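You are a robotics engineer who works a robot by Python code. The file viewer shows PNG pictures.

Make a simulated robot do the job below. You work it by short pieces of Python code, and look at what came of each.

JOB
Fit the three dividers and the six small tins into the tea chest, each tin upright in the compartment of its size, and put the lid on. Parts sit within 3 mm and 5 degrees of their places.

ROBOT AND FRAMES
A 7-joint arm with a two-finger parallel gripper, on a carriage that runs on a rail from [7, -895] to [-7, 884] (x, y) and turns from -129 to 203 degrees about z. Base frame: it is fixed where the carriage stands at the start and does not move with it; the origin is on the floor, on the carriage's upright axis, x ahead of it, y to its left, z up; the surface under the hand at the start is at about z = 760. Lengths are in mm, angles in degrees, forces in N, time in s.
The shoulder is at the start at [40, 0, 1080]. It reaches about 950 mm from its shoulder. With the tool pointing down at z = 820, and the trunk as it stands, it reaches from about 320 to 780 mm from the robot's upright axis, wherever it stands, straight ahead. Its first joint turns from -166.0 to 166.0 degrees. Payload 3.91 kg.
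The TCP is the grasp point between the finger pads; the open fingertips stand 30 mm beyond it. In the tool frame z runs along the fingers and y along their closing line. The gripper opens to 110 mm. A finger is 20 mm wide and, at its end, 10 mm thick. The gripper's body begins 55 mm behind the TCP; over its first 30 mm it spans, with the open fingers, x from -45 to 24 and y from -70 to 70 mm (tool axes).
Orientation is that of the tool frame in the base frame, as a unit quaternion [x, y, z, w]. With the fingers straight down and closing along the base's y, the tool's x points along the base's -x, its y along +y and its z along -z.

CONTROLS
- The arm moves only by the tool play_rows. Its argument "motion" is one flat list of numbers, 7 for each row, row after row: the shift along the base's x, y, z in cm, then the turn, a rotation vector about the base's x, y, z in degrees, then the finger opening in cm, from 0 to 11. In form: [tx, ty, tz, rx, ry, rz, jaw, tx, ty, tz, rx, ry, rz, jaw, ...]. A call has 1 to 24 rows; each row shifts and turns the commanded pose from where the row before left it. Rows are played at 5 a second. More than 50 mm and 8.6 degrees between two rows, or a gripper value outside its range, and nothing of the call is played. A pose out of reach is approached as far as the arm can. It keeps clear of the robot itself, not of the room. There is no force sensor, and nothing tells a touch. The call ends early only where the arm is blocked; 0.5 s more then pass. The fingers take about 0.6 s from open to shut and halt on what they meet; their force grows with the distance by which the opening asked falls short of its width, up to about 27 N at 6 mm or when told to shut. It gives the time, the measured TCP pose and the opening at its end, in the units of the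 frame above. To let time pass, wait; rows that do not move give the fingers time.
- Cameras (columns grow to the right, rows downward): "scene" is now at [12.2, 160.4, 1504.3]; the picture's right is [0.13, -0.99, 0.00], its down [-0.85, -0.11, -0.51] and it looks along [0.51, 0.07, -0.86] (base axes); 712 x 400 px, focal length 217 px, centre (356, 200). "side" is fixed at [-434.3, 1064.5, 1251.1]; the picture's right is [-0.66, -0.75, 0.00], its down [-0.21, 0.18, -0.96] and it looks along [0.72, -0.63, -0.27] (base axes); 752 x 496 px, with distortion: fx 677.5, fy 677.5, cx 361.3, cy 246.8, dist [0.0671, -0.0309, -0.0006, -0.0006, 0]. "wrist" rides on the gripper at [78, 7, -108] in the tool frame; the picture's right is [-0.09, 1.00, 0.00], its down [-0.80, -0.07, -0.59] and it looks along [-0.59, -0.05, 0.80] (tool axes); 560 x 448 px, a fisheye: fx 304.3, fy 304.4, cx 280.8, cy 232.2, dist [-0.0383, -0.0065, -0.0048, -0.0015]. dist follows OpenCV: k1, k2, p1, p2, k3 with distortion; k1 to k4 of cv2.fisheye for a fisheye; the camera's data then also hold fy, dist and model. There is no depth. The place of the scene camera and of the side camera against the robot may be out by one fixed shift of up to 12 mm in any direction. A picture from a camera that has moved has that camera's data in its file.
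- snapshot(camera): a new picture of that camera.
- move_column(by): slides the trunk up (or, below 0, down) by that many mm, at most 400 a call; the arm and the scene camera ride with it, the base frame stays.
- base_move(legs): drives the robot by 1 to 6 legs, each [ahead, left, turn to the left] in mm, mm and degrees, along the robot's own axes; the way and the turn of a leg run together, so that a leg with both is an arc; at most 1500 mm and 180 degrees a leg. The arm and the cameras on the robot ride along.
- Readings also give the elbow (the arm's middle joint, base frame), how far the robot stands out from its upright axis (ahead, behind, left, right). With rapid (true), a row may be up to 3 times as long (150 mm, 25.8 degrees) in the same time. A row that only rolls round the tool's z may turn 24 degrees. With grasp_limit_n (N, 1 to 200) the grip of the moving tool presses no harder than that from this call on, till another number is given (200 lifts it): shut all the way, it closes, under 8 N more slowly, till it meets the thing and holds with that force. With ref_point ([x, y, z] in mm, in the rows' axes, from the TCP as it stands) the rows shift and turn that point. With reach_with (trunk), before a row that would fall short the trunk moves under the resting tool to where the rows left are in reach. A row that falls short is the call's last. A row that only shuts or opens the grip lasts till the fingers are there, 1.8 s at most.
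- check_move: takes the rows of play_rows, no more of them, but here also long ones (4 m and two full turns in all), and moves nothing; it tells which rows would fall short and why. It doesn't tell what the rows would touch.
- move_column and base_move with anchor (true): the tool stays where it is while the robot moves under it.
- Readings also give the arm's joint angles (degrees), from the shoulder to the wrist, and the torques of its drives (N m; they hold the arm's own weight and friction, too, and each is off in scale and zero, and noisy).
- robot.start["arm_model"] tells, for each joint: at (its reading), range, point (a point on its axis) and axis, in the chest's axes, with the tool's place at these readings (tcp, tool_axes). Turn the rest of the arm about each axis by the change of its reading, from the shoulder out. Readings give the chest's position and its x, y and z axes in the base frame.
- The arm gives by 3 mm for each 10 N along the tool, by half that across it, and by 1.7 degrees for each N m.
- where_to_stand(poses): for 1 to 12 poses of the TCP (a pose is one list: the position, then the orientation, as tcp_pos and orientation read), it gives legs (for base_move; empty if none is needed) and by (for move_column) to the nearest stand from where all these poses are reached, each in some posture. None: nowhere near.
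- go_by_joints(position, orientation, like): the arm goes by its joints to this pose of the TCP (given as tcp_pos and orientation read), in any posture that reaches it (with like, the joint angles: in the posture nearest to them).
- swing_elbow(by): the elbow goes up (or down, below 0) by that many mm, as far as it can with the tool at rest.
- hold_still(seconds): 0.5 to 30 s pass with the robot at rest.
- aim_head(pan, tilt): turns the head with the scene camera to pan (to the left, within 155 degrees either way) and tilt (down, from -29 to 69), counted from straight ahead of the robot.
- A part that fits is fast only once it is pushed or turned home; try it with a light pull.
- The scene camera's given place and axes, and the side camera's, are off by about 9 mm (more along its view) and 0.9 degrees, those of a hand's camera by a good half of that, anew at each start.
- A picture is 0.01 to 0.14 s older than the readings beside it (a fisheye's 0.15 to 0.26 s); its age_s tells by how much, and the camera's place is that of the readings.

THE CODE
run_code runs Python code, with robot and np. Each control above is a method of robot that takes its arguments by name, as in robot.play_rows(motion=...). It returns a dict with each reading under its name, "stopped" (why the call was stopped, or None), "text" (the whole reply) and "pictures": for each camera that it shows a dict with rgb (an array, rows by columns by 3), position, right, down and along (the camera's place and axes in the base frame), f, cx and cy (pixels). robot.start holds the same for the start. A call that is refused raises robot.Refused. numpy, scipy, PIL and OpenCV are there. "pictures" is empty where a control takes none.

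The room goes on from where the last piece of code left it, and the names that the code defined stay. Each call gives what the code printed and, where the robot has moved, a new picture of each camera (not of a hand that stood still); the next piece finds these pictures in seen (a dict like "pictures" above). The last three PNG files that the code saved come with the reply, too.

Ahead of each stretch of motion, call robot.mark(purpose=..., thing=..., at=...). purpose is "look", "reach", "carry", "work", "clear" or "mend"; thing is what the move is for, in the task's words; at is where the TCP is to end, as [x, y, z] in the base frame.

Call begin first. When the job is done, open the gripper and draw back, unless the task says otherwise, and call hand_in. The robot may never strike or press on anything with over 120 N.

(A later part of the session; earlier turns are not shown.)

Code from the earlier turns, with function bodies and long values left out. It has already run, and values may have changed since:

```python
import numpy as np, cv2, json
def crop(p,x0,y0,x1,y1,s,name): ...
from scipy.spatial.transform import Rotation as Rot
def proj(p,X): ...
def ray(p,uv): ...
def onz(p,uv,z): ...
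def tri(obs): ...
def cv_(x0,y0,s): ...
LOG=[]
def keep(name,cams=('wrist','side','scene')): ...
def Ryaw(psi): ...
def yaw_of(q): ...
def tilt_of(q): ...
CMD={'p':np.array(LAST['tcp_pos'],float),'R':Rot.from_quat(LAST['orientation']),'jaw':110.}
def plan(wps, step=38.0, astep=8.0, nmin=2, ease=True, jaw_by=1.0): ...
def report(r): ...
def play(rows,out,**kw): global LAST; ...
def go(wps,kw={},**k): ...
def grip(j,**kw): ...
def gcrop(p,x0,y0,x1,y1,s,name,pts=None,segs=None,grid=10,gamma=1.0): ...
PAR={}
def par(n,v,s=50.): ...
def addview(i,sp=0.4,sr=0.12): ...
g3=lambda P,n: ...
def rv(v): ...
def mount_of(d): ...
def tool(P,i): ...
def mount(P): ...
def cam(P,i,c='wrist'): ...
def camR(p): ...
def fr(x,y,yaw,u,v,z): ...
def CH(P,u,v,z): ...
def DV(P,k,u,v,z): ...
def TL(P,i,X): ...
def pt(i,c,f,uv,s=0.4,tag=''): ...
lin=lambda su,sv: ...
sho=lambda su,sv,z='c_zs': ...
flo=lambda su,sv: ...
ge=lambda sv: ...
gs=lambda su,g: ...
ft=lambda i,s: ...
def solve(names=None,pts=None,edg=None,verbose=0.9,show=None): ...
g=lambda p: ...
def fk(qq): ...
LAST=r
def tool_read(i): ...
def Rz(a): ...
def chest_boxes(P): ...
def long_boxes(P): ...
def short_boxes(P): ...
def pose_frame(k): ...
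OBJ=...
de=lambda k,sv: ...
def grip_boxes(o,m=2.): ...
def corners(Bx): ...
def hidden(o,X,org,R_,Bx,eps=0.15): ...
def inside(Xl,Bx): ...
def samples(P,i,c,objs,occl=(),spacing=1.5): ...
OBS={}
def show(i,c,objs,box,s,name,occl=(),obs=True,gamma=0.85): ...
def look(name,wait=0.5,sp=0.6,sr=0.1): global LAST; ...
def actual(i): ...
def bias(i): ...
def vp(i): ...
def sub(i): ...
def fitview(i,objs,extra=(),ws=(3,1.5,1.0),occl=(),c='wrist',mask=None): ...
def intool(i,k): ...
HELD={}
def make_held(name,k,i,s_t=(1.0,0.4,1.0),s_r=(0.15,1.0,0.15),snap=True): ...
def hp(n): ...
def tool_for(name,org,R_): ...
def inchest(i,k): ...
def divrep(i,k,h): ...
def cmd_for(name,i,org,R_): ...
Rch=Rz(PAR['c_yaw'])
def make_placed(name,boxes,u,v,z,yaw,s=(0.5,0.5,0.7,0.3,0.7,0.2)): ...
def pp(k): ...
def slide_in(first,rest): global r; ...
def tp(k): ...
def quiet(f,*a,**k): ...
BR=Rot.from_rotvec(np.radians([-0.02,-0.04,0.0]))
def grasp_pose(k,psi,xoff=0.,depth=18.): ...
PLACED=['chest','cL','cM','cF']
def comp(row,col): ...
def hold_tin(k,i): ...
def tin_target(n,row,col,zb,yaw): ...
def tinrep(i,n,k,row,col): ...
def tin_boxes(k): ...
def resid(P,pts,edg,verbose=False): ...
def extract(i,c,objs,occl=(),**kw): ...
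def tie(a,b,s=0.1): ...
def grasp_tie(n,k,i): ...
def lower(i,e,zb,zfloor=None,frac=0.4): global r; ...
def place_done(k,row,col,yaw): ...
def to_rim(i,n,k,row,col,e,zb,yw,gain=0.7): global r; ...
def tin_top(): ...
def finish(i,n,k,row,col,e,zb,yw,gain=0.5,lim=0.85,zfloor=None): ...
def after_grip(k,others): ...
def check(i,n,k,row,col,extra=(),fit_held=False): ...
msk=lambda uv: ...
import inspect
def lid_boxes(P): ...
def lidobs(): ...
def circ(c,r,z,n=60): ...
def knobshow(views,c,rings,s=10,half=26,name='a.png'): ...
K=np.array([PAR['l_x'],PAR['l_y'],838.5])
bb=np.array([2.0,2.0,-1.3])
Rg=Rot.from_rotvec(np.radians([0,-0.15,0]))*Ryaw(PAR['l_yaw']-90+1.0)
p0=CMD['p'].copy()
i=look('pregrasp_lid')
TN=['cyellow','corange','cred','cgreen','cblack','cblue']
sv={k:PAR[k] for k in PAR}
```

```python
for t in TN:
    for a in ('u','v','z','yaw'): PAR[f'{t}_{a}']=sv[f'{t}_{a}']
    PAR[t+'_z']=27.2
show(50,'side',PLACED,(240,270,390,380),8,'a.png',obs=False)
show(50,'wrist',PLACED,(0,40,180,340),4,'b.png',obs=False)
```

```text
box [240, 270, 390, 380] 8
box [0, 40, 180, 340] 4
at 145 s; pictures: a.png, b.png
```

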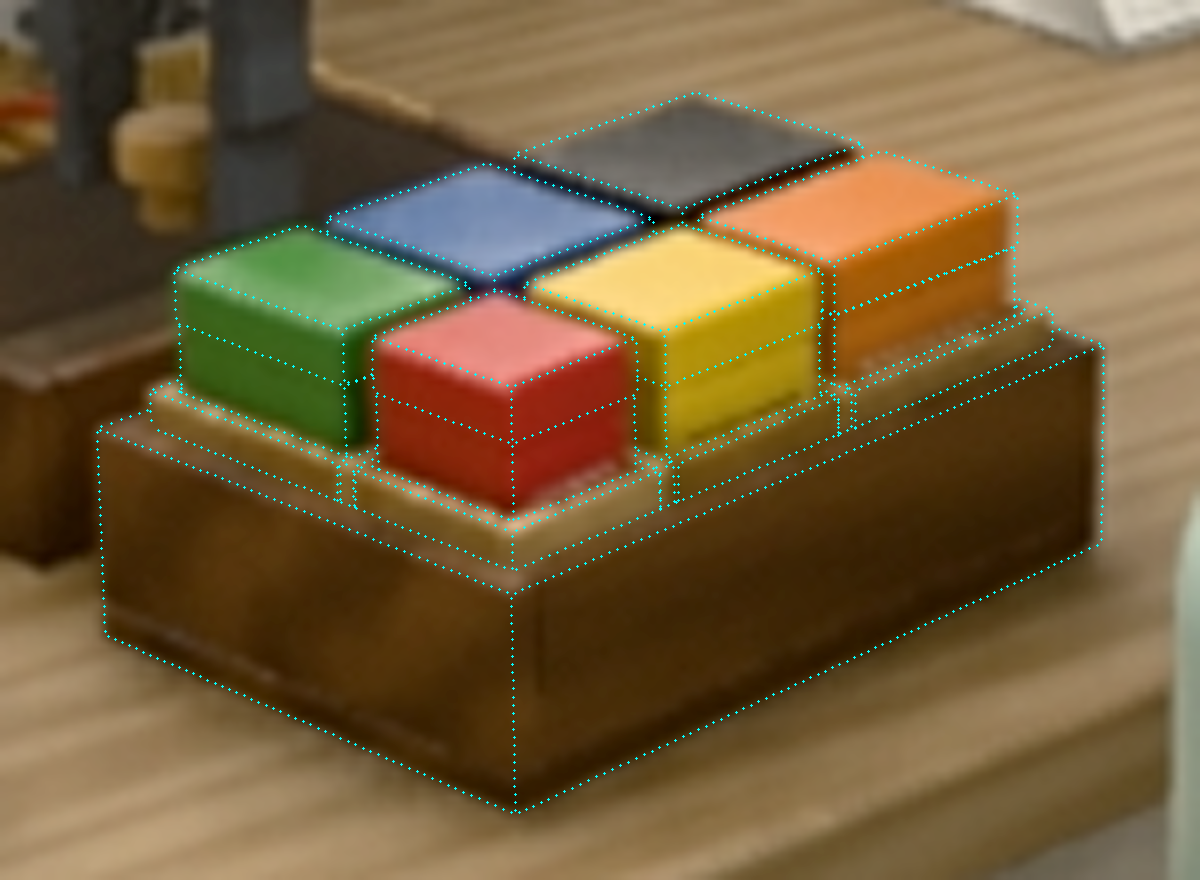

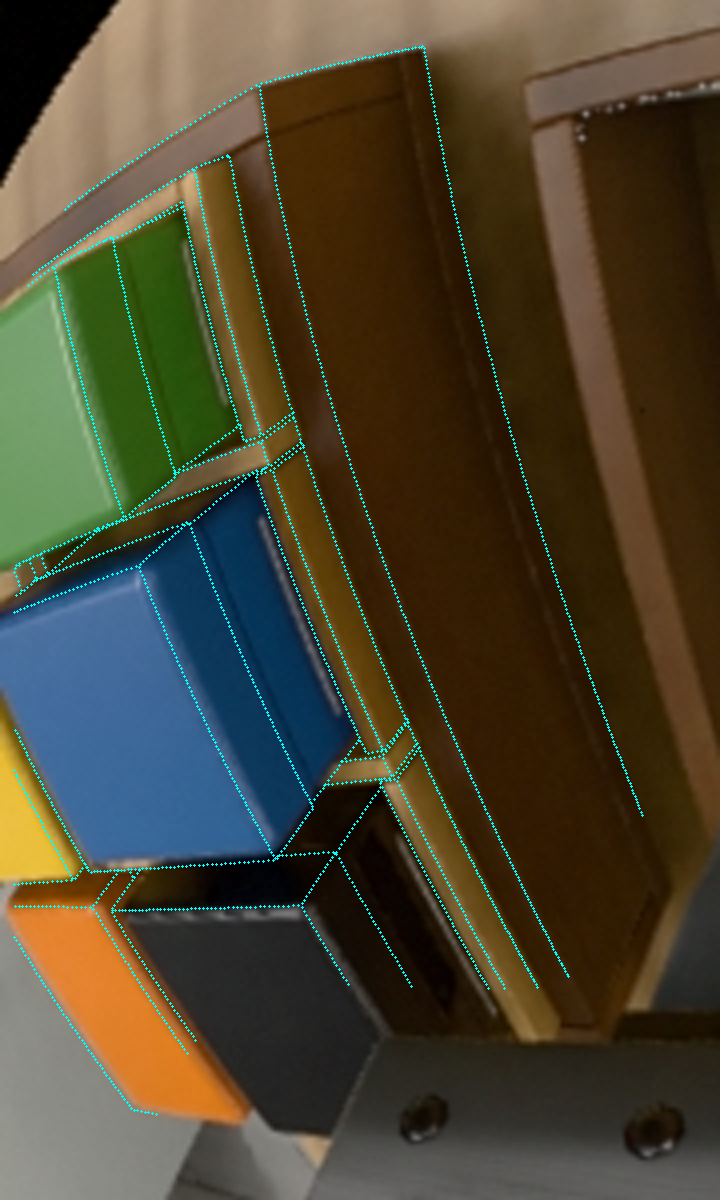

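```python
r=grip(0)
o,R_=intool(50,'lid'); o=o.copy(); o[1]=0
HELD['hlid']=R_.copy()
for a,v,s in zip('xyz',o,(1.0,0.5,1.0)): par(f'hlid_t{a}',v,s)
for a,s in zip('xyz',(0.5,1.5,1.5)): par(f'hlid_r{a}',0,s)
def frm_l(P,i):
    p,Rt=tool(P,i); return p+Rt@g3(P,'hlid_t'), Rt@rv(g3(P,'hlid_r'))@HELD['hlid']
OBJ['hlid']=(frm_l,lid_boxes)
if 20<r['opening']<28:
    pt,Rt=tool_for('hlid',CH(PAR,0,0,858.),Rch)
    pe,_=tool_for('hlid',CH(PAR,0,0,PAR['c_zs']),Rch)
    robot.mark(purpose="carry",thing="lid",at=[float(x) for x in pe])
    p0=CMD['p'].copy(); bb=np.array([1.6,2.0,0.0]); Rt=Rot.from_rotvec(np.radians([-0.05,-0.15,0]))*Rt
    print(pt,p0)
    r=go([(p0+[0,0,62],CMD['R'],0),(p0+[-10,0,94],CMD['R'],0),(p0+[-38,0,106],CMD['R'],0),(pt+bb+[25,0.5,6],Rt,0),(pt+bb,Rt,0)],step=27)
    i=look('lid_over')
    show(i,'wrist',PLACED+['hlid'],(80,0,480,330),3,'a.png',obs=False)
    gcrop(LOG[i]['side'],200,200,420,390,4,'b.png')
else: print('opening',r['opening'])
```

```text
t 145.7 stopped None tcp [587.1, 404.4, 835.7] yaw -83.27 tilt [0.14 0.33] open 24.8
   cmd [587.61 407.04 837.2 ] yaw -83.60 tilt [0.15 0.  ] err [-0.51 -2.64 -1.5 ] q [-2.5, 48.4, 7.9, 95.0, -9.4, 37.1, 98.4] tau [-1.02, -22.51, 0.06, -6.23, 0.12, -0.1, -0.09]
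[423.24 400.13 933.81] [587.61 407.04 837.2 ]
t 148.3 stopped None tcp [422.1, 402.1, 934.3] yaw -81.81 tilt [0.3  0.35] open 24.8
   cmd [424.84 402.13 933.81] yaw -81.69 tilt [0.29 0.19] err [-2.74 -0.03  0.49] q [-1.0, 20.8, 11.6, 127.3, -7.3, 32.3, 99.6] tau [-1.0, -14.8, -0.33, -6.1, 0.25, -0.08, -0.14]
view 51 lid_over
t 148.8 stopped None tcp [422.6, 402.2, 934.2] yaw -81.81 tilt [0.14 0.33] open 24.8
   cmd [424.84 402.13 933.81] yaw -81.69 tilt [0.29 0.19] err [-2.24  0.07  0.39] q [-1.0, 20.8, 11.6, 127.2, -7.2, 32.4, 99.5] tau [-1.3, -14.36, -0.29, -6.11, 0.06, -0.11, -0.09]
box [80, 0, 480, 330] 3
at 149 s; pictures: scene, wrist, side, a.png, b.png
```

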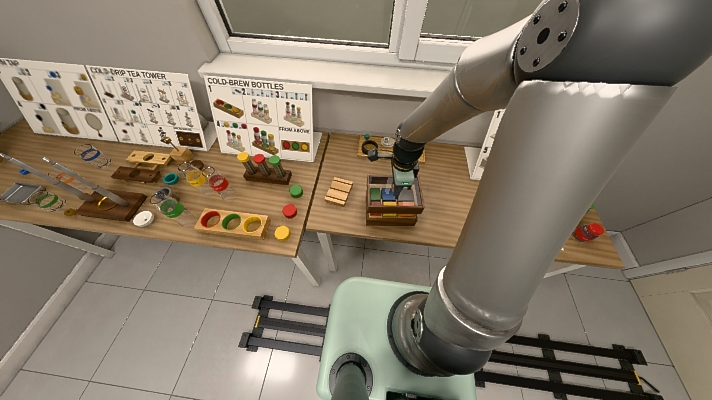

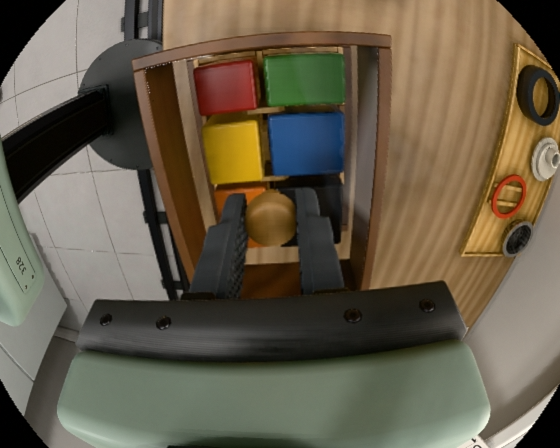

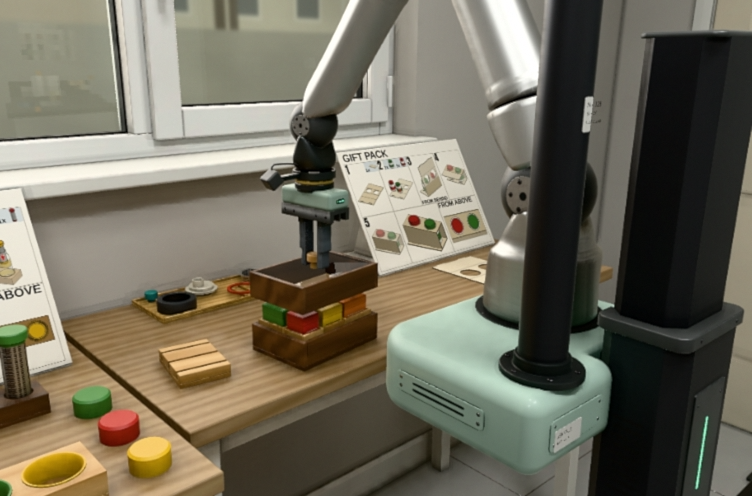

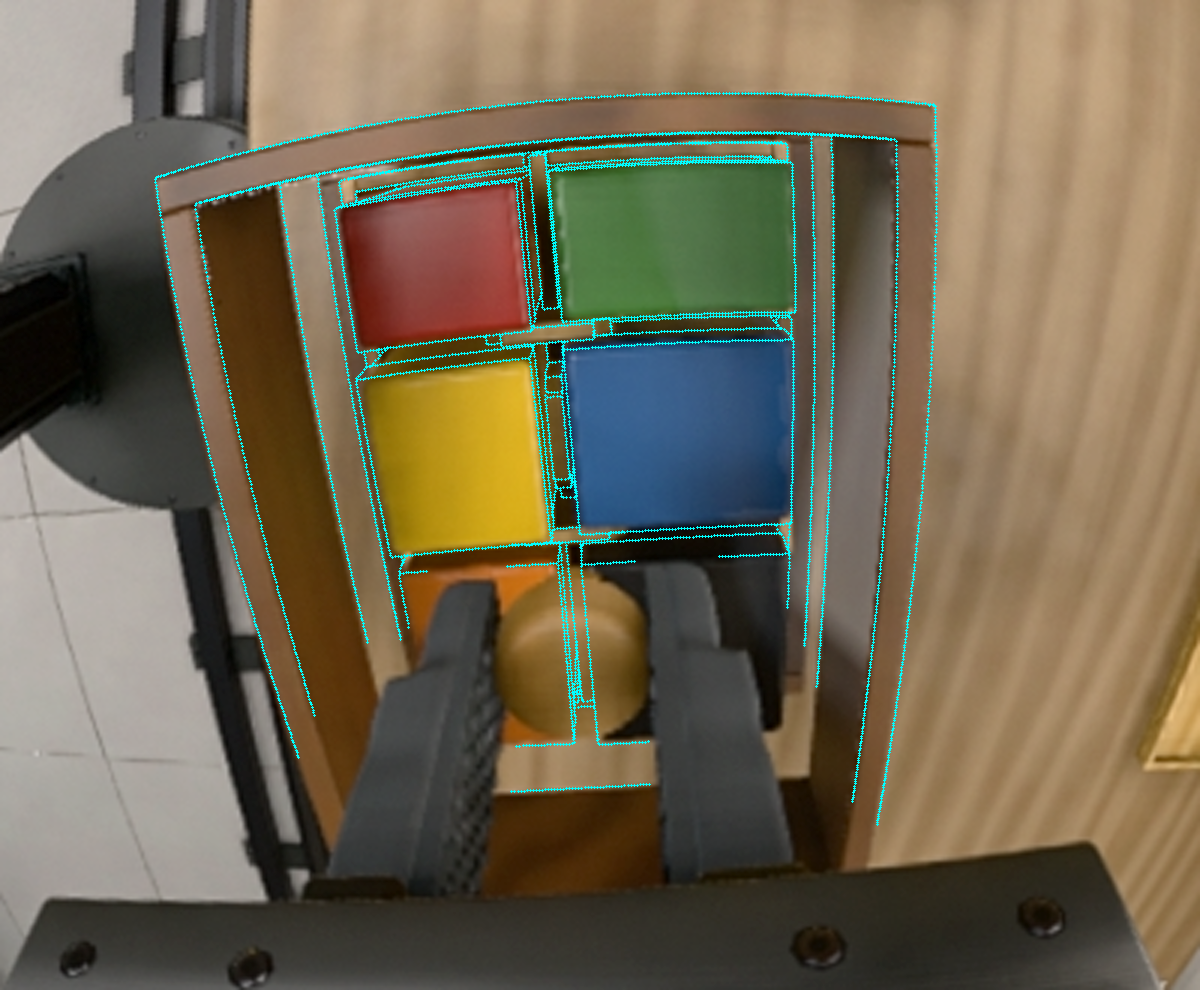

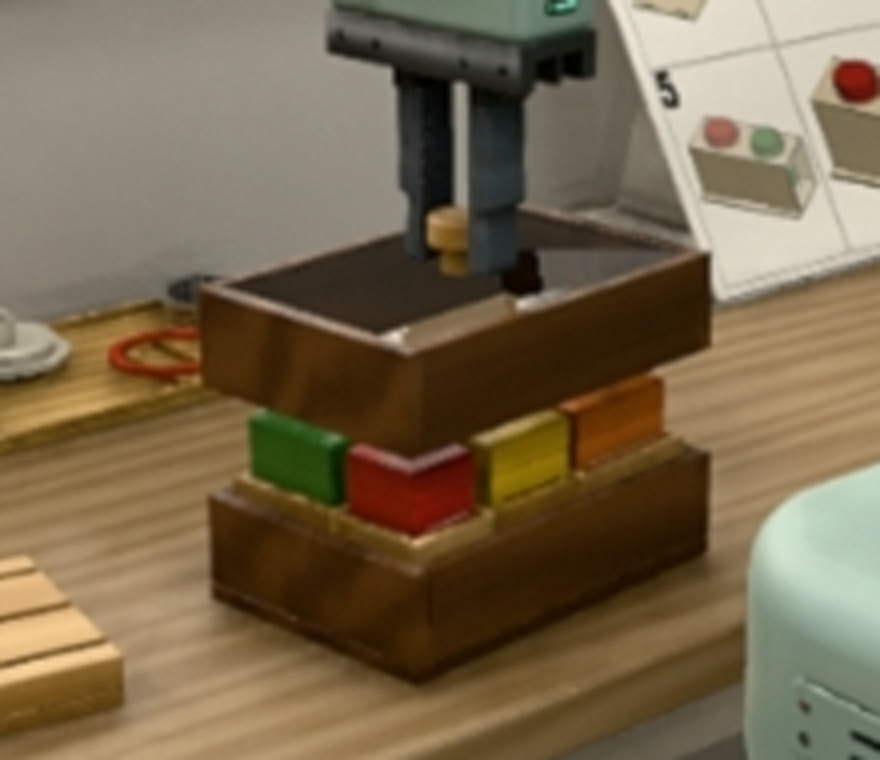

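```python
HL=[f'hlid_{a}{b}' for a in 'tr' for b in 'xyz']
def lidrep(i):
    o,R_=inchest(i,'hlid'); ai,bi=PAR['l_a']-PAR['l_w'],PAR['l_b']-PAR['l_w']
    Cn=np.array([o+R_@[sa*ai,sb*bi,0] for sa in(-1,1) for sb in(-1,1)])
    yw=np.degrees(np.arctan2(R_[1,0],R_[0,0]))
    print('lid bottom',o,'yaw %.2f'%yw,'tilt',np.degrees(R_[:2,2]),'corner z',Cn[:,2])
    print('gaps u',np.abs(Cn[:,0])-PAR['c_a'],'v',np.abs(Cn[:,1])-PAR['c_b'],'bias',bias(i)[0],np.degrees(bias(i)[1].as_rotvec()))
    return o,R_,yw
def lidfit(i,objs,extra=HL,side=True):
    pk=proj(cam(PAR,i),[OBJ['hlid'][0](PAR,i)[0]+[0,0,60]])[0]
    for w in (2.5,1.5,1.2):
        extract(i,'wrist',objs+['hlid'],occl=[k for k in PLACED if k not in objs],w=w,mask=lambda uv:np.linalg.norm(uv-pk,axis=1)>32)
        if side: extract(i,'side',['chest','hlid'],occl=PLACED[1:],w=min(w,1.5))
        if w==1.2: solve(vp(i)+list(extra),[],sub(i))
        else: quiet(solve,vp(i)+list(extra),[],sub(i),verbose=0)
    return lidrep(i)
o,R_,yw=lidfit(i,PLACED[:4],side=False)
o,R_,yw=lidfit(i,PLACED,side=False)
o,R_,yw=lidfit(i,PLACED,side=True)
show(i,'wrist',PLACED+['hlid'],(120,20,400,220),5,'a.png',obs=True)
show(i,'side',['chest','hlid'],(240,240,390,380),8,'b.png',occl=PLACED[1:],obs=True)
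```

```text
[51w chest n423 0.37] [51w cL n76 0.43] [51w cM n21 0.56] [51w cF n66 0.66] [51w hlid n1089 0.56] rms 0.30099406341879165 n 1675 its 1
v51_tx=-0.33(0.20)  v51_ty=-0.71(0.19)  v51_tz=-0.91(0.24)  v51_rx=0.04(0.09)  v51_ry=0.02(0.09)  v51_rz=-0.11(0.06)  hlid_tx=0.94(0.07)  hlid_ty=-0.32(0.08)  hlid_tz=75.57(0.14)  hlid_rx=0.05(0.21)  hlid_ry=-0.24(0.09)  hlid_rz=-0.02(0.06)
lid bottom [ -0.96   1.24 857.96] yaw -0.21 tilt [0.04 0.2 ] corner z [858.28 857.72 858.21 857.64]
gaps u [ 2.44  1.85 -0.07  0.52] v [-0.38  2.5   0.03  2.09] bias [2.4  0.84 0.29] [-0.1  -0.15  0.24]
[51w chest n373 0.31] [51w cL n39 0.25] [51w cM n12 0.50] [51w cF n22 0.66] [51w cyellow n34 0.68] [51w corange n14 0.49] [51w cred n60 0.27] [51w cgreen n12 0.66] [51w cblack n16 0.37] [51w cblue n62 0.50] [51w hlid n1164 0.56] rms 0.29862260935119445 n 1808 its 1
v51_tx=-0.22(0.18)  v51_ty=-0.56(0.17)  v51_tz=-1.10(0.18)  v51_rx=0.02(0.08)  v51_ry=0.02(0.09)  v51_rz=-0.02(0.06)  hlid_tx=0.97(0.07)  hlid_ty=-0.32(0.08)  hlid_tz=75.57(0.14)  hlid_rx=0.05(0.21)  hlid_ry=-0.23(0.09)  hlid_rz=-0.02(0.06)
lid bottom [ -0.83   1.37 857.78] yaw -0.12 tilt [0.05 0.2 ] corner z [858.1  857.54 858.01 857.45]
gaps u [2.19 1.85 0.19 0.53] v [-0.43  2.55 -0.2   2.32] bias [2.28 0.69 0.48] [-0.08 -0.15  0.15]
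[51w chest n372 0.31] [51w cL n38 0.25] [51w cM n12 0.51] [51w cF n22 0.68] [51w cyellow n32 0.72] [51w corange n14 0.49] [51w cred n61 0.27] [51w cgreen n12 0.67] [51w cblack n18 0.38] [51w cblue n63 0.53] [51w hlid n1157 0.56] [51s chest n183 0.28] [51s hlid n136 0.28] rms 0.2909517499191351 n 2120 its 1
v51_tx=-0.12(0.17)  v51_ty=-0.45(0.15)  v51_tz=-0.91(0.15)  v51_rx=-0.00(0.08)  v51_ry=0.06(0.08)  v51_rz=-0.01(0.06)  hlid_tx=1.00(0.07)  hlid_ty=-0.31(0.07)  hlid_tz=75.48(0.12)  hlid_rx=0.07(0.16)  hlid_ry=-0.24(0.08)  hlid_rz=-0.01(0.06)
lid bottom [ -0.75   1.47 858.05] yaw -0.12 tilt [0.1  0.23] corner z [858.48 857.82 858.29 857.62]
gaps u [2.11 1.77 0.26 0.6 ] v [-0.53  2.65 -0.3   2.42] bias [2.18 0.58 0.29] [-0.05 -0.18  0.14]
box [120, 20, 400, 220] 5
box [240, 240, 390, 380] 8
at 149 s; pictures: a.png, b.png
```

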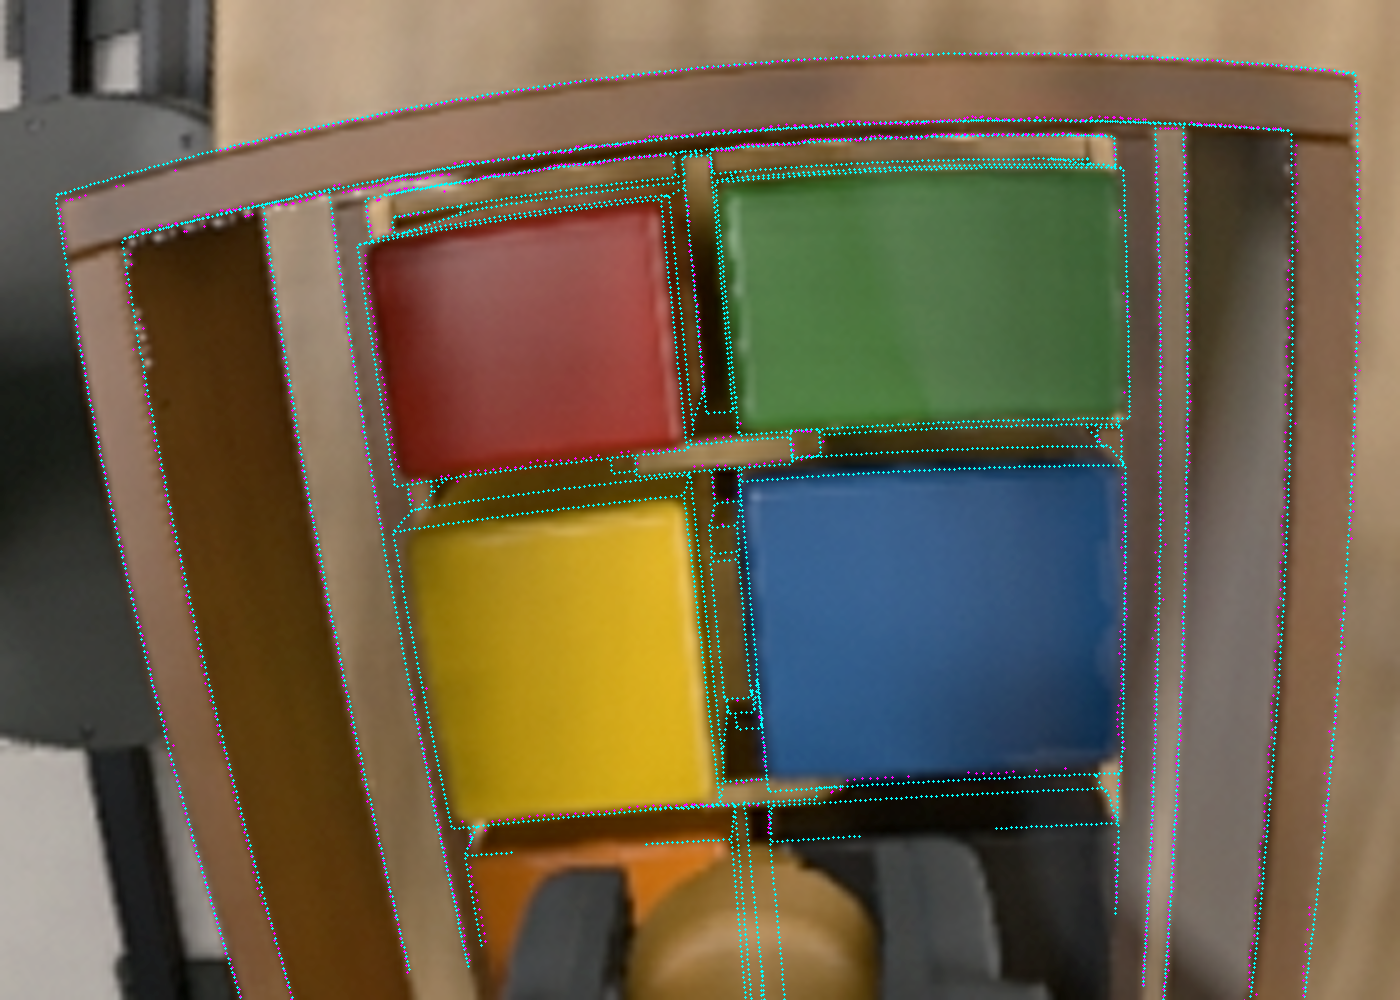

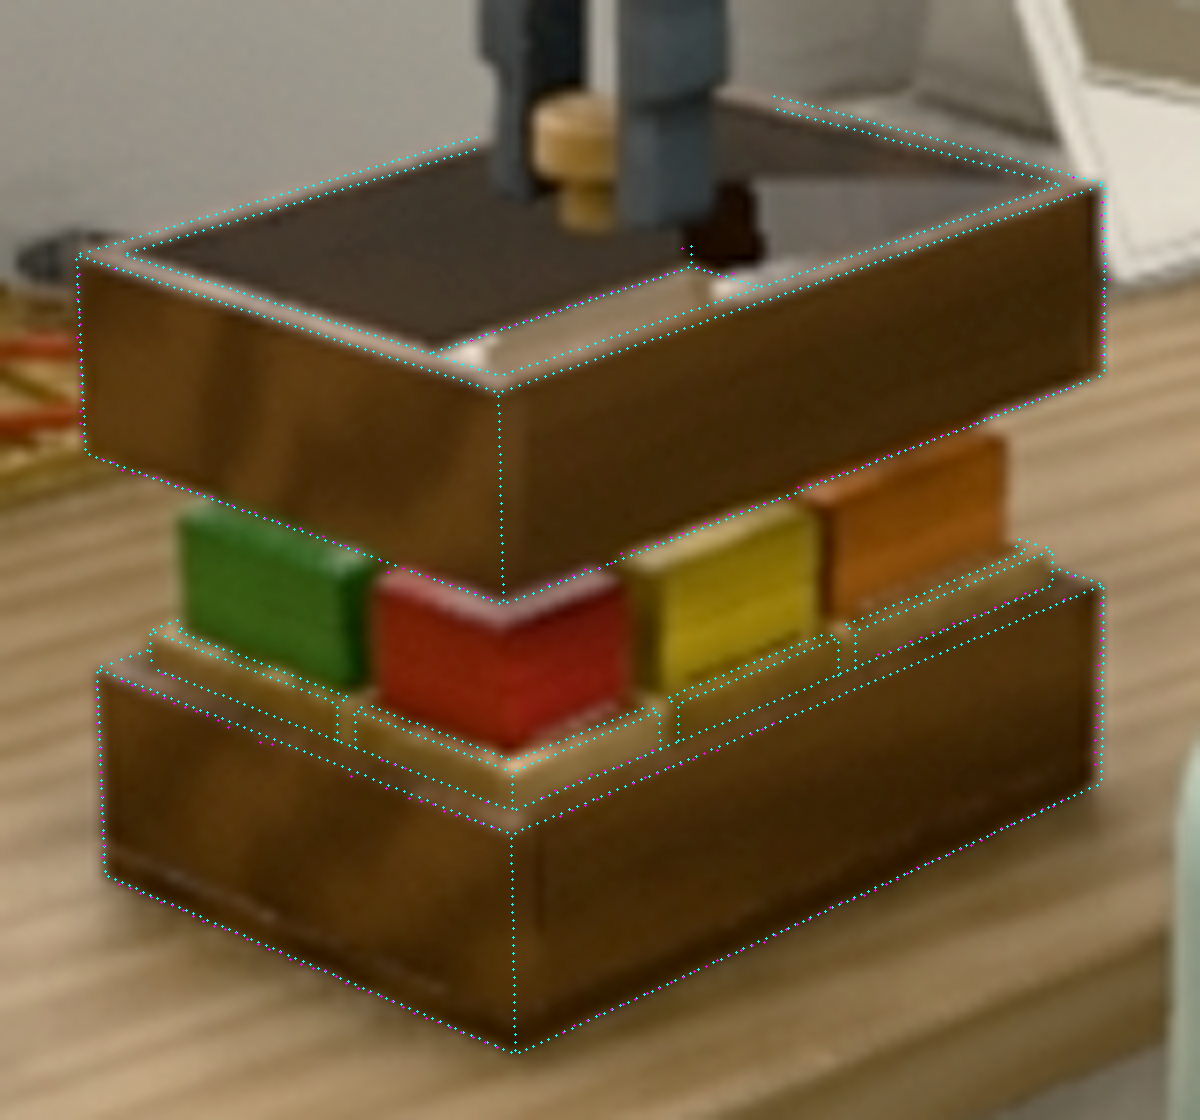

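```python
dR=Rot.from_rotvec(np.radians(Rch@[0.15,-0.05,0.1]))   # small levelling and yaw correction
# lid bottom is 75.5 below the TCP: rotation shifts it a little
sh_rot=dR.apply([0,0,-75.5])-np.array([0,0,-75.5])
d=Rch@[-0.85*o[0],-0.85*o[1],0]-sh_rot; d[2]=0
print(sh_rot,d)
p0=CMD['p'].copy()
r=go([(p0+d+[0,0,-10],dR*CMD['R'],0),(p0+d+[0,0,-(o[2]-821.8)],dR*CMD['R'],0)],step=9)
i=look('lid_rim')
o,R_,yw=lidfit(i,PLACED,side=True)
show(i,'wrist',PLACED+['hlid'],(120,20,400,300),4,'a.png',obs=False)
show(i,'side',['chest','hlid'],(240,260,390,380),8,'b.png',occl=PLACED[1:],obs=False)
```

```text
[0.04 0.2  0.  ] [ 0.75 -1.37  0.  ]
t 150.3 stopped None tcp [424.0, 399.7, 899.6] yaw -81.81 tilt [0.14 0.33] open 24.8
   cmd [425.58 400.76 897.56] yaw -81.59 tilt [0.32 0.35] err [-1.58 -1.06  2.04] q [-2.2, 25.5, 9.9, 127.6, -8.8, 27.4, 100.4] tau [-1.66, -16.22, -0.52, -5.2, -0.03, -0.11, 0.01]
view 52 lid_rim
t 150.8 stopped None tcp [424.0, 399.7, 899.7] yaw -81.81 tilt [0.14 0.33] open 24.8
   cmd [425.58 400.76 897.56] yaw -81.59 tilt [0.32 0.35] err [-1.58 -1.06  2.14] q [-2.1, 25.5, 9.9, 127.6, -8.7, 27.4, 100.4] tau [-0.93, -16.63, -0.53, -5.4, 0.16, -0.11, -0.05]
[52w chest n9 0.50] [52w cL n56 0.41] [52w cF n63 0.67] [52w cyellow n25 0.63] [52w corange n11 0.15] [52w cred n36 0.37] [52w cgreen n62 0.67] [52w cblack n12 0.37] [52w cblue n9 0.64] [52w hlid n888 0.55] [52s chest n136 0.34] [52s hlid n36 0.20] rms 0.3420060411319515 n 1343 its 1
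v52_tx=0.53(0.12)  v52_ty=-0.53(0.12)  v52_tz=-0.21(0.20)  v52_rx=-0.00(0.08)  v52_ry=-0.03(0.09)  v52_rz=0.02(0.06)  hlid_tx=1.11(0.07)  hlid_ty=-0.36(0.10)  hlid_tz=75.58(0.15)  hlid_rx=0.12(0.22)  hlid_ry=-0.17(0.10)  hlid_rz=0.04(0.06)
lid bottom [  1.02  -1.21 824.3 ] yaw -0.14 tilt [0.13 0.2 ] corner z [824.72 824.14 824.46 823.89]
gaps u [ 0.37 -0.04  2.    2.41] v [ 2.13 -0.01  2.41 -0.29] bias [ 0.81  1.72 -2.32] [ 0.14 -0.19  0.22]
box [120, 20, 400, 300] 4
box [240, 260, 390, 380] 8
at 151 s; pictures: scene, wrist, side, a.png, b.png
```

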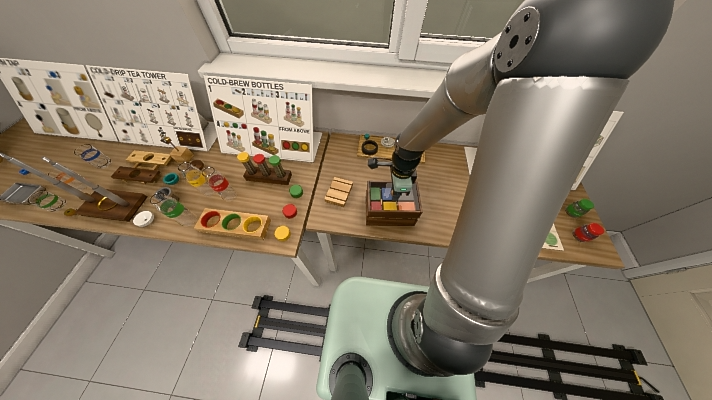

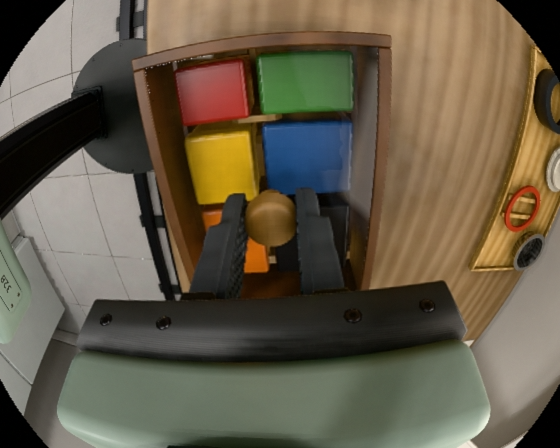

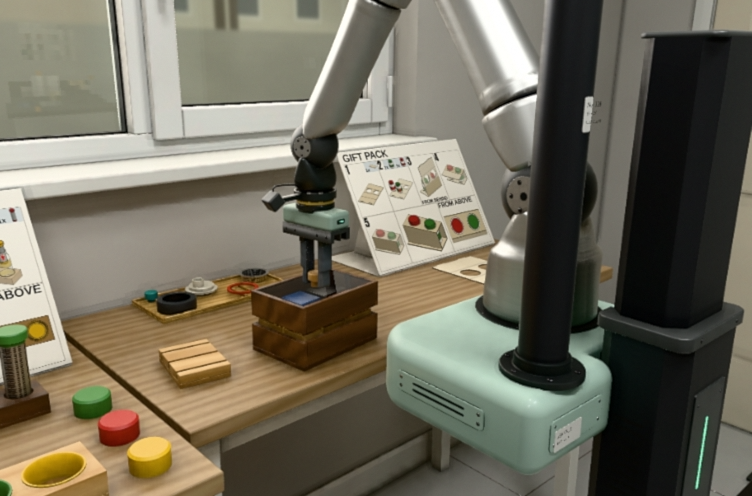

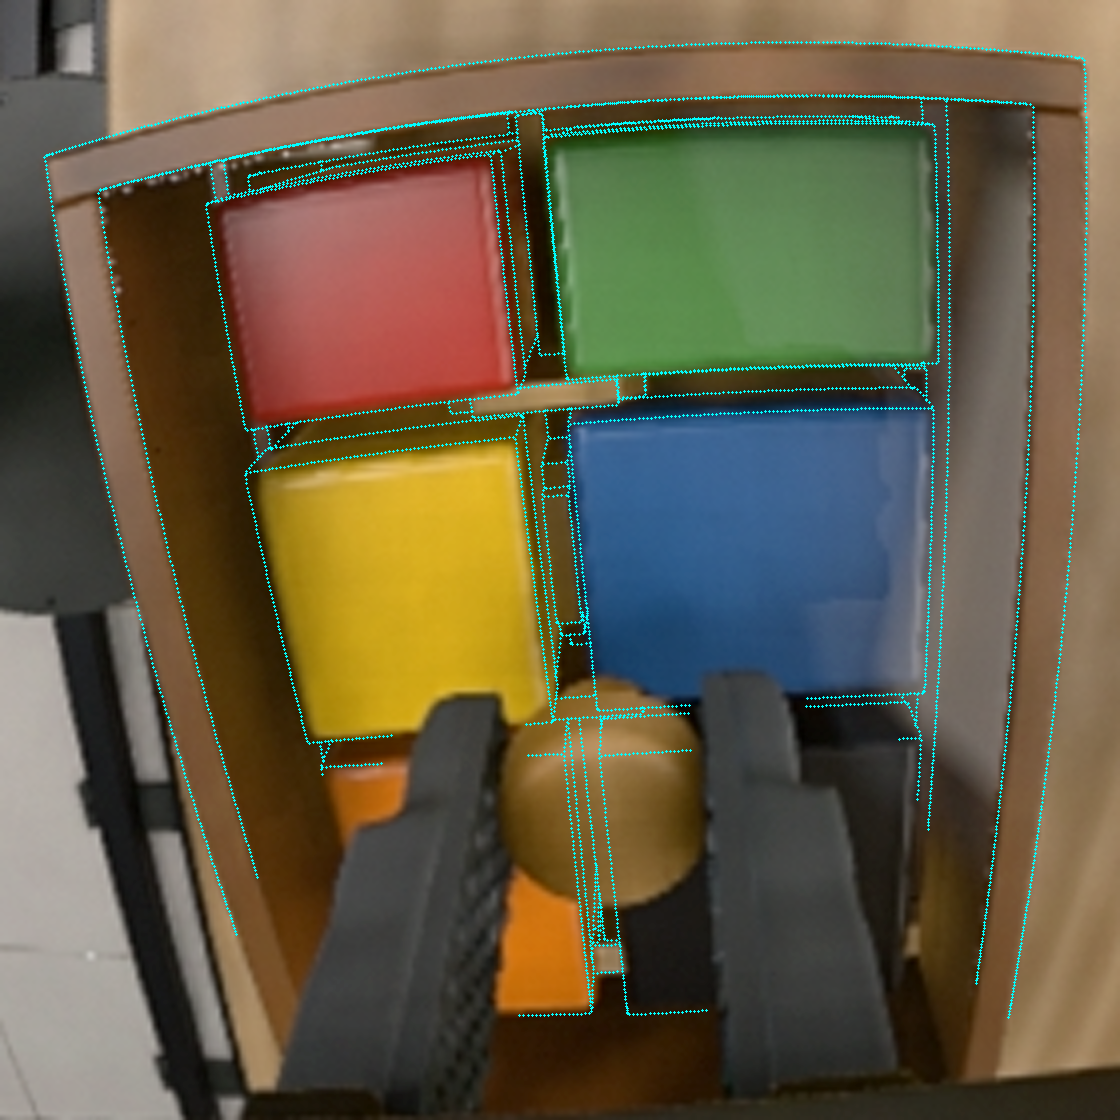

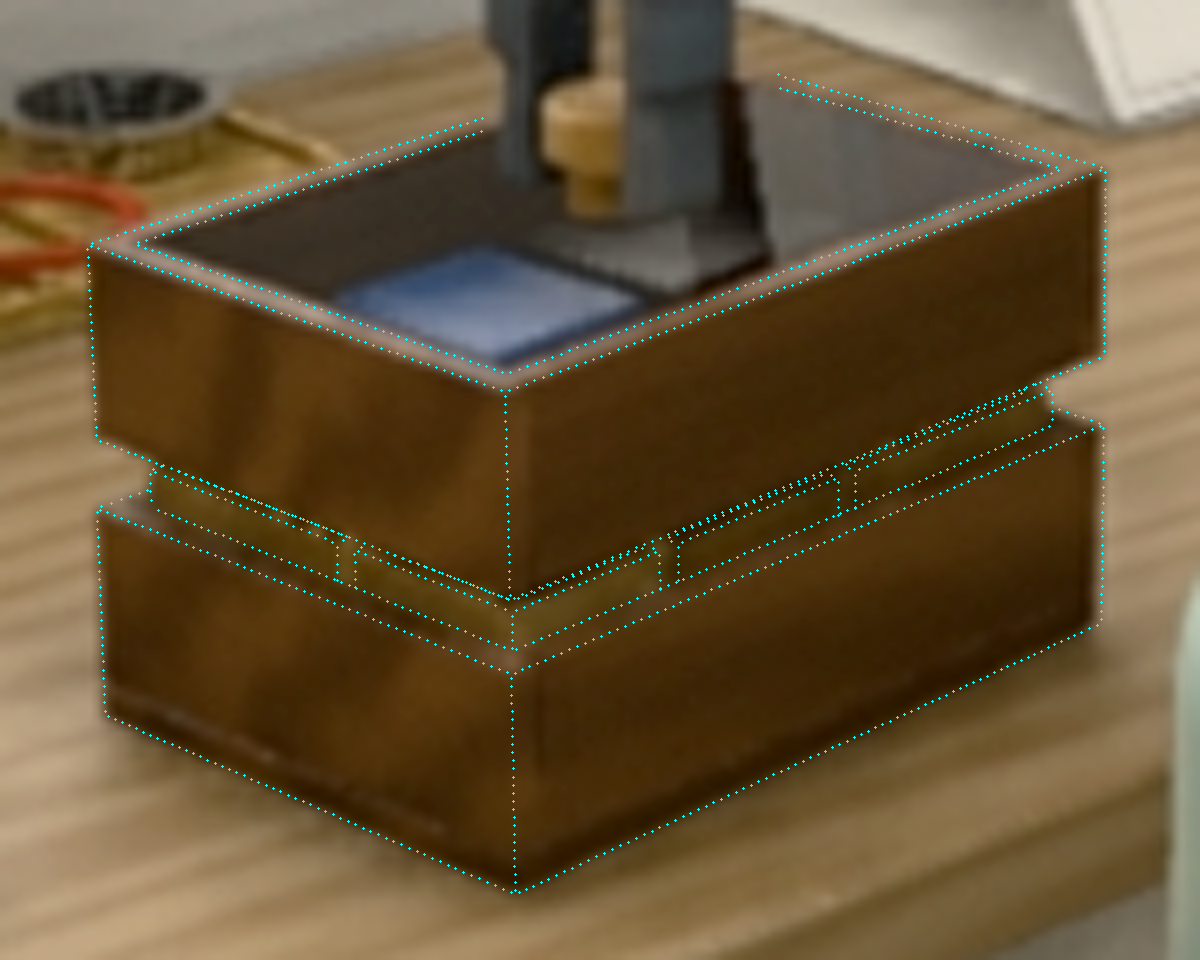

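```python
d=Rch@[-0.8*o[0],-0.8*o[1],0]
p0=CMD['p'].copy()
r=go([(p0+d+[0,0,-(o[2]-819.8)],CMD['R'],0)],step=3,nmin=2,ease=False)
i=look('lid_rim2')
o,R_,yw=lidfit(i,PLACED,side=True)
```

```text
t 151.5 stopped None tcp [423.2, 400.6, 894.5] yaw -81.81 tilt [0.14 0.33] open 24.8
   cmd [424.65 401.63 893.06] yaw -81.59 tilt [0.32 0.35] err [-1.45 -1.03  1.44] q [-2.5, 26.0, 9.6, 127.9, -8.9, 26.5, 100.8] tau [-1.28, -16.52, -0.65, -5.22, 0.09, -0.11, -0.14]
view 53 lid_rim2
t 152.0 stopped None tcp [423.0, 400.6, 894.5] yaw -81.81 tilt [0.14 0.33] open 24.8
   cmd [424.65 401.63 893.06] yaw -81.59 tilt [0.32 0.35] err [-1.65 -1.03  1.44] q [-2.5, 26.0, 9.6, 127.9, -8.9, 26.5, 100.7] tau [-1.22, -16.5, -0.34, -4.86, 0.12, -0.08, -0.1]
[53w chest n8 0.52] [53w cL n67 0.39] [53w cF n65 0.54] [53w cyellow n17 0.38] [53w corange n12 0.27] [53w cred n42 0.32] [53w cgreen n85 0.61] [53w cblack n11 0.61] [53w cblue n14 0.30] [53w hlid n669 0.55] [53s chest n195 0.41] [53s hlid n94 0.19] rms 0.3329622222216208 n 1279 its 1
v53_tx=0.09(0.12)  v53_ty=-0.61(0.11)  v53_tz=-0.02(0.17)  v53_rx=0.03(0.08)  v53_ry=-0.01(0.09)  v53_rz=-0.01(0.06)  hlid_tx=1.07(0.09)  hlid_ty=-0.36(0.11)  hlid_tz=75.61(0.16)  hlid_rx=0.07(0.26)  hlid_ry=-0.19(0.11)  hlid_rz=0.05(0.06)
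lid bottom [ -0.56  -0.19 819.68] yaw -0.19 tilt [0.11 0.18] corner z [820.04 819.53 819.83 819.32]
gaps u [2.02 1.47 0.35 0.9 ] v [1.06 1.06 1.44 0.68] bias [ 1.53  1.78 -2.22] [ 0.09 -0.22  0.26]
at 152 s; pictures: scene, wrist, side
```

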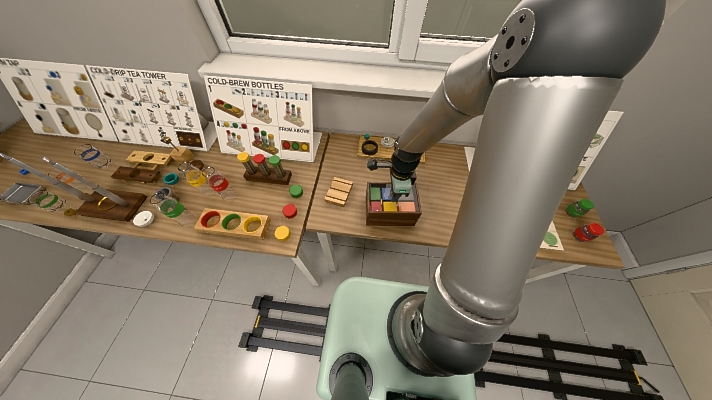

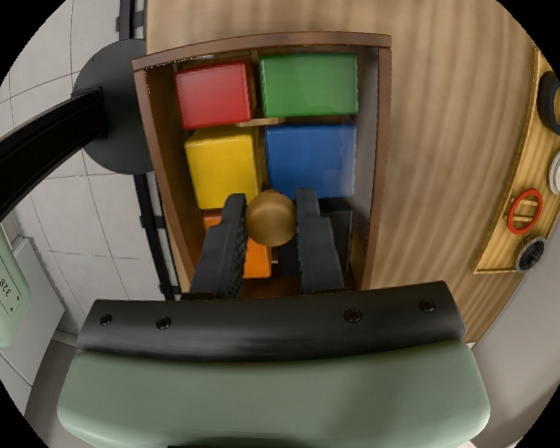

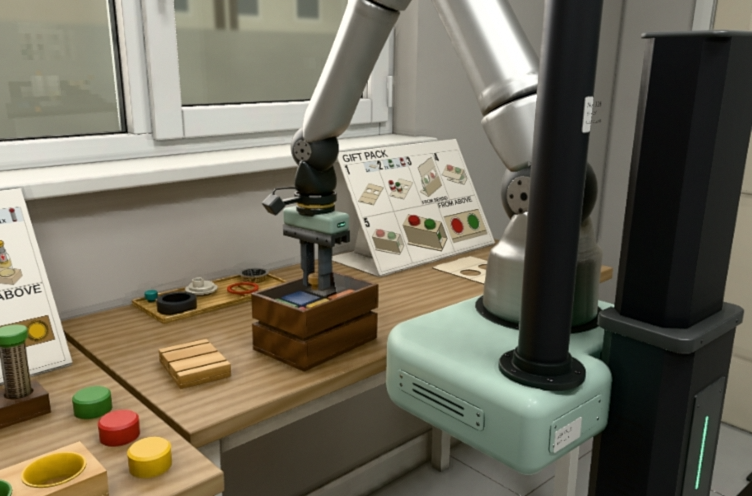

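```python
e0=LAST['tcp_pos'][2]-CMD['p'][2]
d=Rch@[-0.6*o[0],-0.6*o[1],0]
p0=CMD['p'].copy(); ztot=o[2]-PAR['c_zs']
r=go([(p0+d+[0,0,-6.0],CMD['R'],0)],step=3,nmin=2,ease=False)
print('dz err',r['tcp_pos'][2]-CMD['p'][2],e0)
if r['tcp_pos'][2]-CMD['p'][2]>e0+1.7: print('RESISTS')
else:
    r=go([(p0+d+[0,0,-(ztot+2.5)],CMD['R'],0)],step=3,nmin=2,ease=False)
i=look('lid_down')
o,R_,yw=lidfit(i,PLACED,side=True)
show(i,'side',['chest','hlid'],(240,260,390,380),8,'b.png',occl=PLACED[1:],obs=False)
```

```text
t 152.9 stopped None tcp [423.6, 399.0, 889.6] yaw -81.73 tilt [0.21 0.42] open 24.8
   cmd [424.97 401.78 887.06] yaw -81.59 tilt [0.32 0.35] err [-1.37 -2.78  2.54] q [-2.7, 26.8, 9.3, 128.1, -9.1, 25.5, 100.7] tau [-1.74, -16.45, -0.4, -5.04, 0.1, -0.14, -0.02]
dz err 2.5427815287775957 1.442781528777573
t 153.7 stopped None tcp [423.3, 401.5, 885.7] yaw -81.81 tilt [0.21 0.42] open 24.8
   cmd [424.97 401.78 880.07] yaw -81.59 tilt [0.32 0.35] err [-1.67 -0.28  5.63] q [-3.0, 27.4, 9.1, 128.0, -9.2, 25.0, 101.0] tau [-1.75, -12.44, -1.12, -3.57, 0.07, -0.37, -0.13]
view 54 lid_down
t 154.2 stopped None tcp [423.3, 401.5, 885.7] yaw -81.81 tilt [0.21 0.42] open 24.8
   cmd [424.97 401.78 880.07] yaw -81.59 tilt [0.32 0.35] err [-1.67 -0.28  5.63] q [-3.0, 27.4, 9.1, 128.0, -9.2, 25.1, 100.9] tau [-1.09, -13.28, -0.3, -3.59, 0.01, -0.54, -0.11]
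[54w chest n12 0.46] [54w cL n75 0.36] [54w cF n31 0.89] [54w cyellow n10 0.08] [54w cred n55 0.45] [54w cgreen n102 0.69] [54w cblack n23 0.29] [54w cblue n36 0.35] [54w hlid n668 0.53] [54s chest n119 0.32] [54s hlid n38 0.22] rms 0.3405952571147986 n 1169 its 1
v54_tx=0.04(0.11)  v54_ty=-0.98(0.11)  v54_tz=0.22(0.18)  v54_rx=-0.09(0.09)  v54_ry=0.06(0.09)  v54_rz=0.05(0.06)  hlid_tx=1.23(0.12)  hlid_ty=-0.32(0.14)  hlid_tz=75.82(0.21)  hlid_rx=-0.01(0.35)  hlid_ry=-0.08(0.17)  hlid_rz=0.03(0.06)
lid bottom [ -0.29   0.3  810.19] yaw -0.02 tilt [-0.01  0.08] corner z [810.3  810.06 810.32 810.08]
gaps u [1.51 1.44 0.87 0.93] v [0.74 1.38 0.78 1.34] bias [ 1.71  1.54 -5.95] [ 0.11 -0.19  0.11]
box [240, 260, 390, 380] 8
at 154 s; pictures: scene, wrist, side, b.png
```

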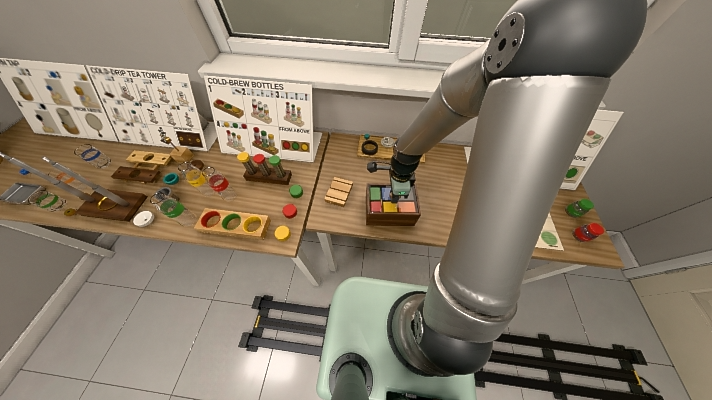

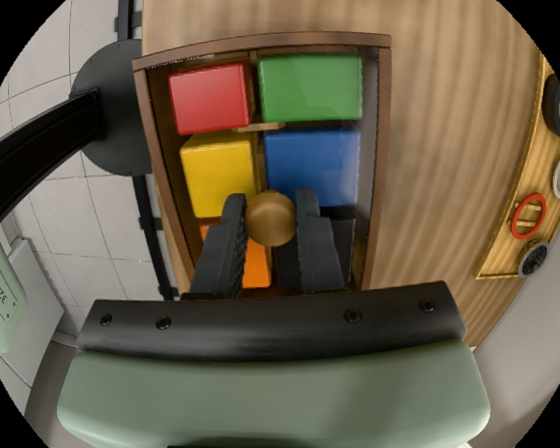

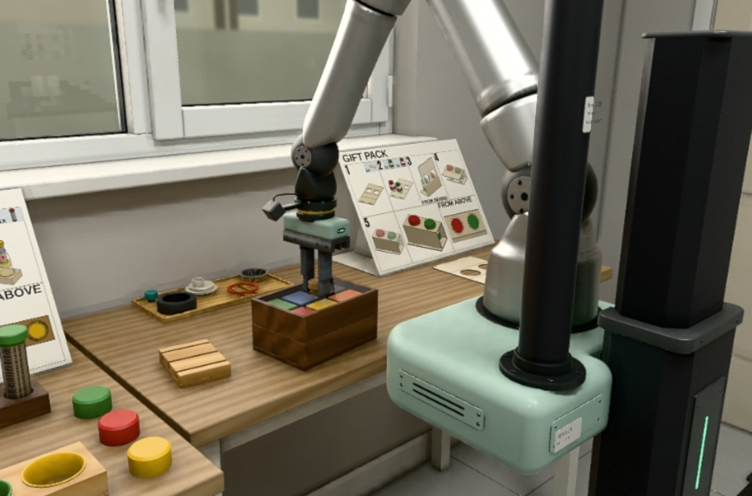

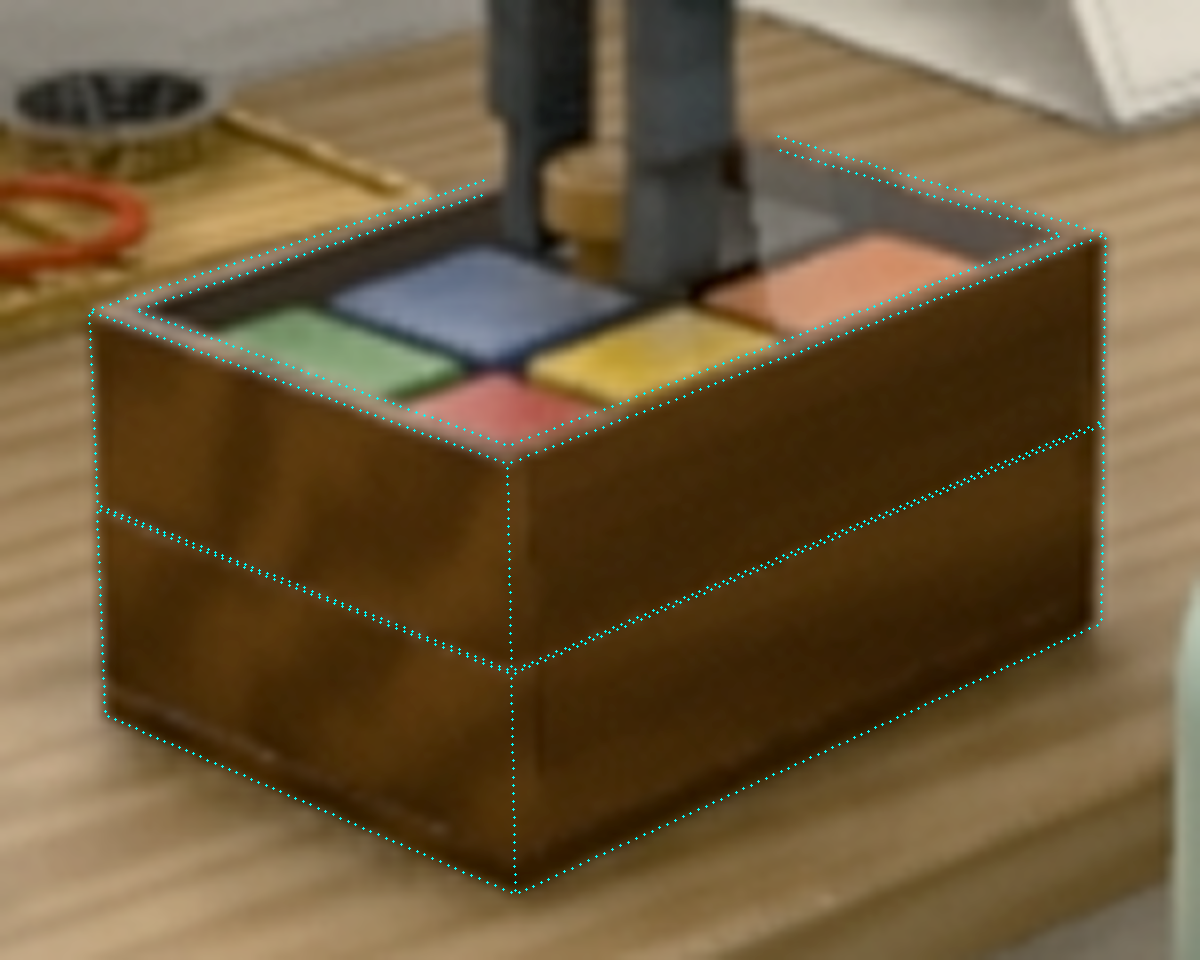

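```python
ims=[robot.snapshot(camera='side')['pictures']['side']['rgb'].astype(float) for _ in range(4)]
q=dict(LOG[i]['side']); q['rgb']=np.clip(np.mean(ims,0),0,255).astype(np.uint8)
gcrop(q,240,270,390,380,8,'a.png',gamma=0.55)
gcrop(LOG[i]['scene'],355,165,430,235,12,'b.png',gamma=0.6)
```

```text
at 154 s; pictures: a.png, b.png
```

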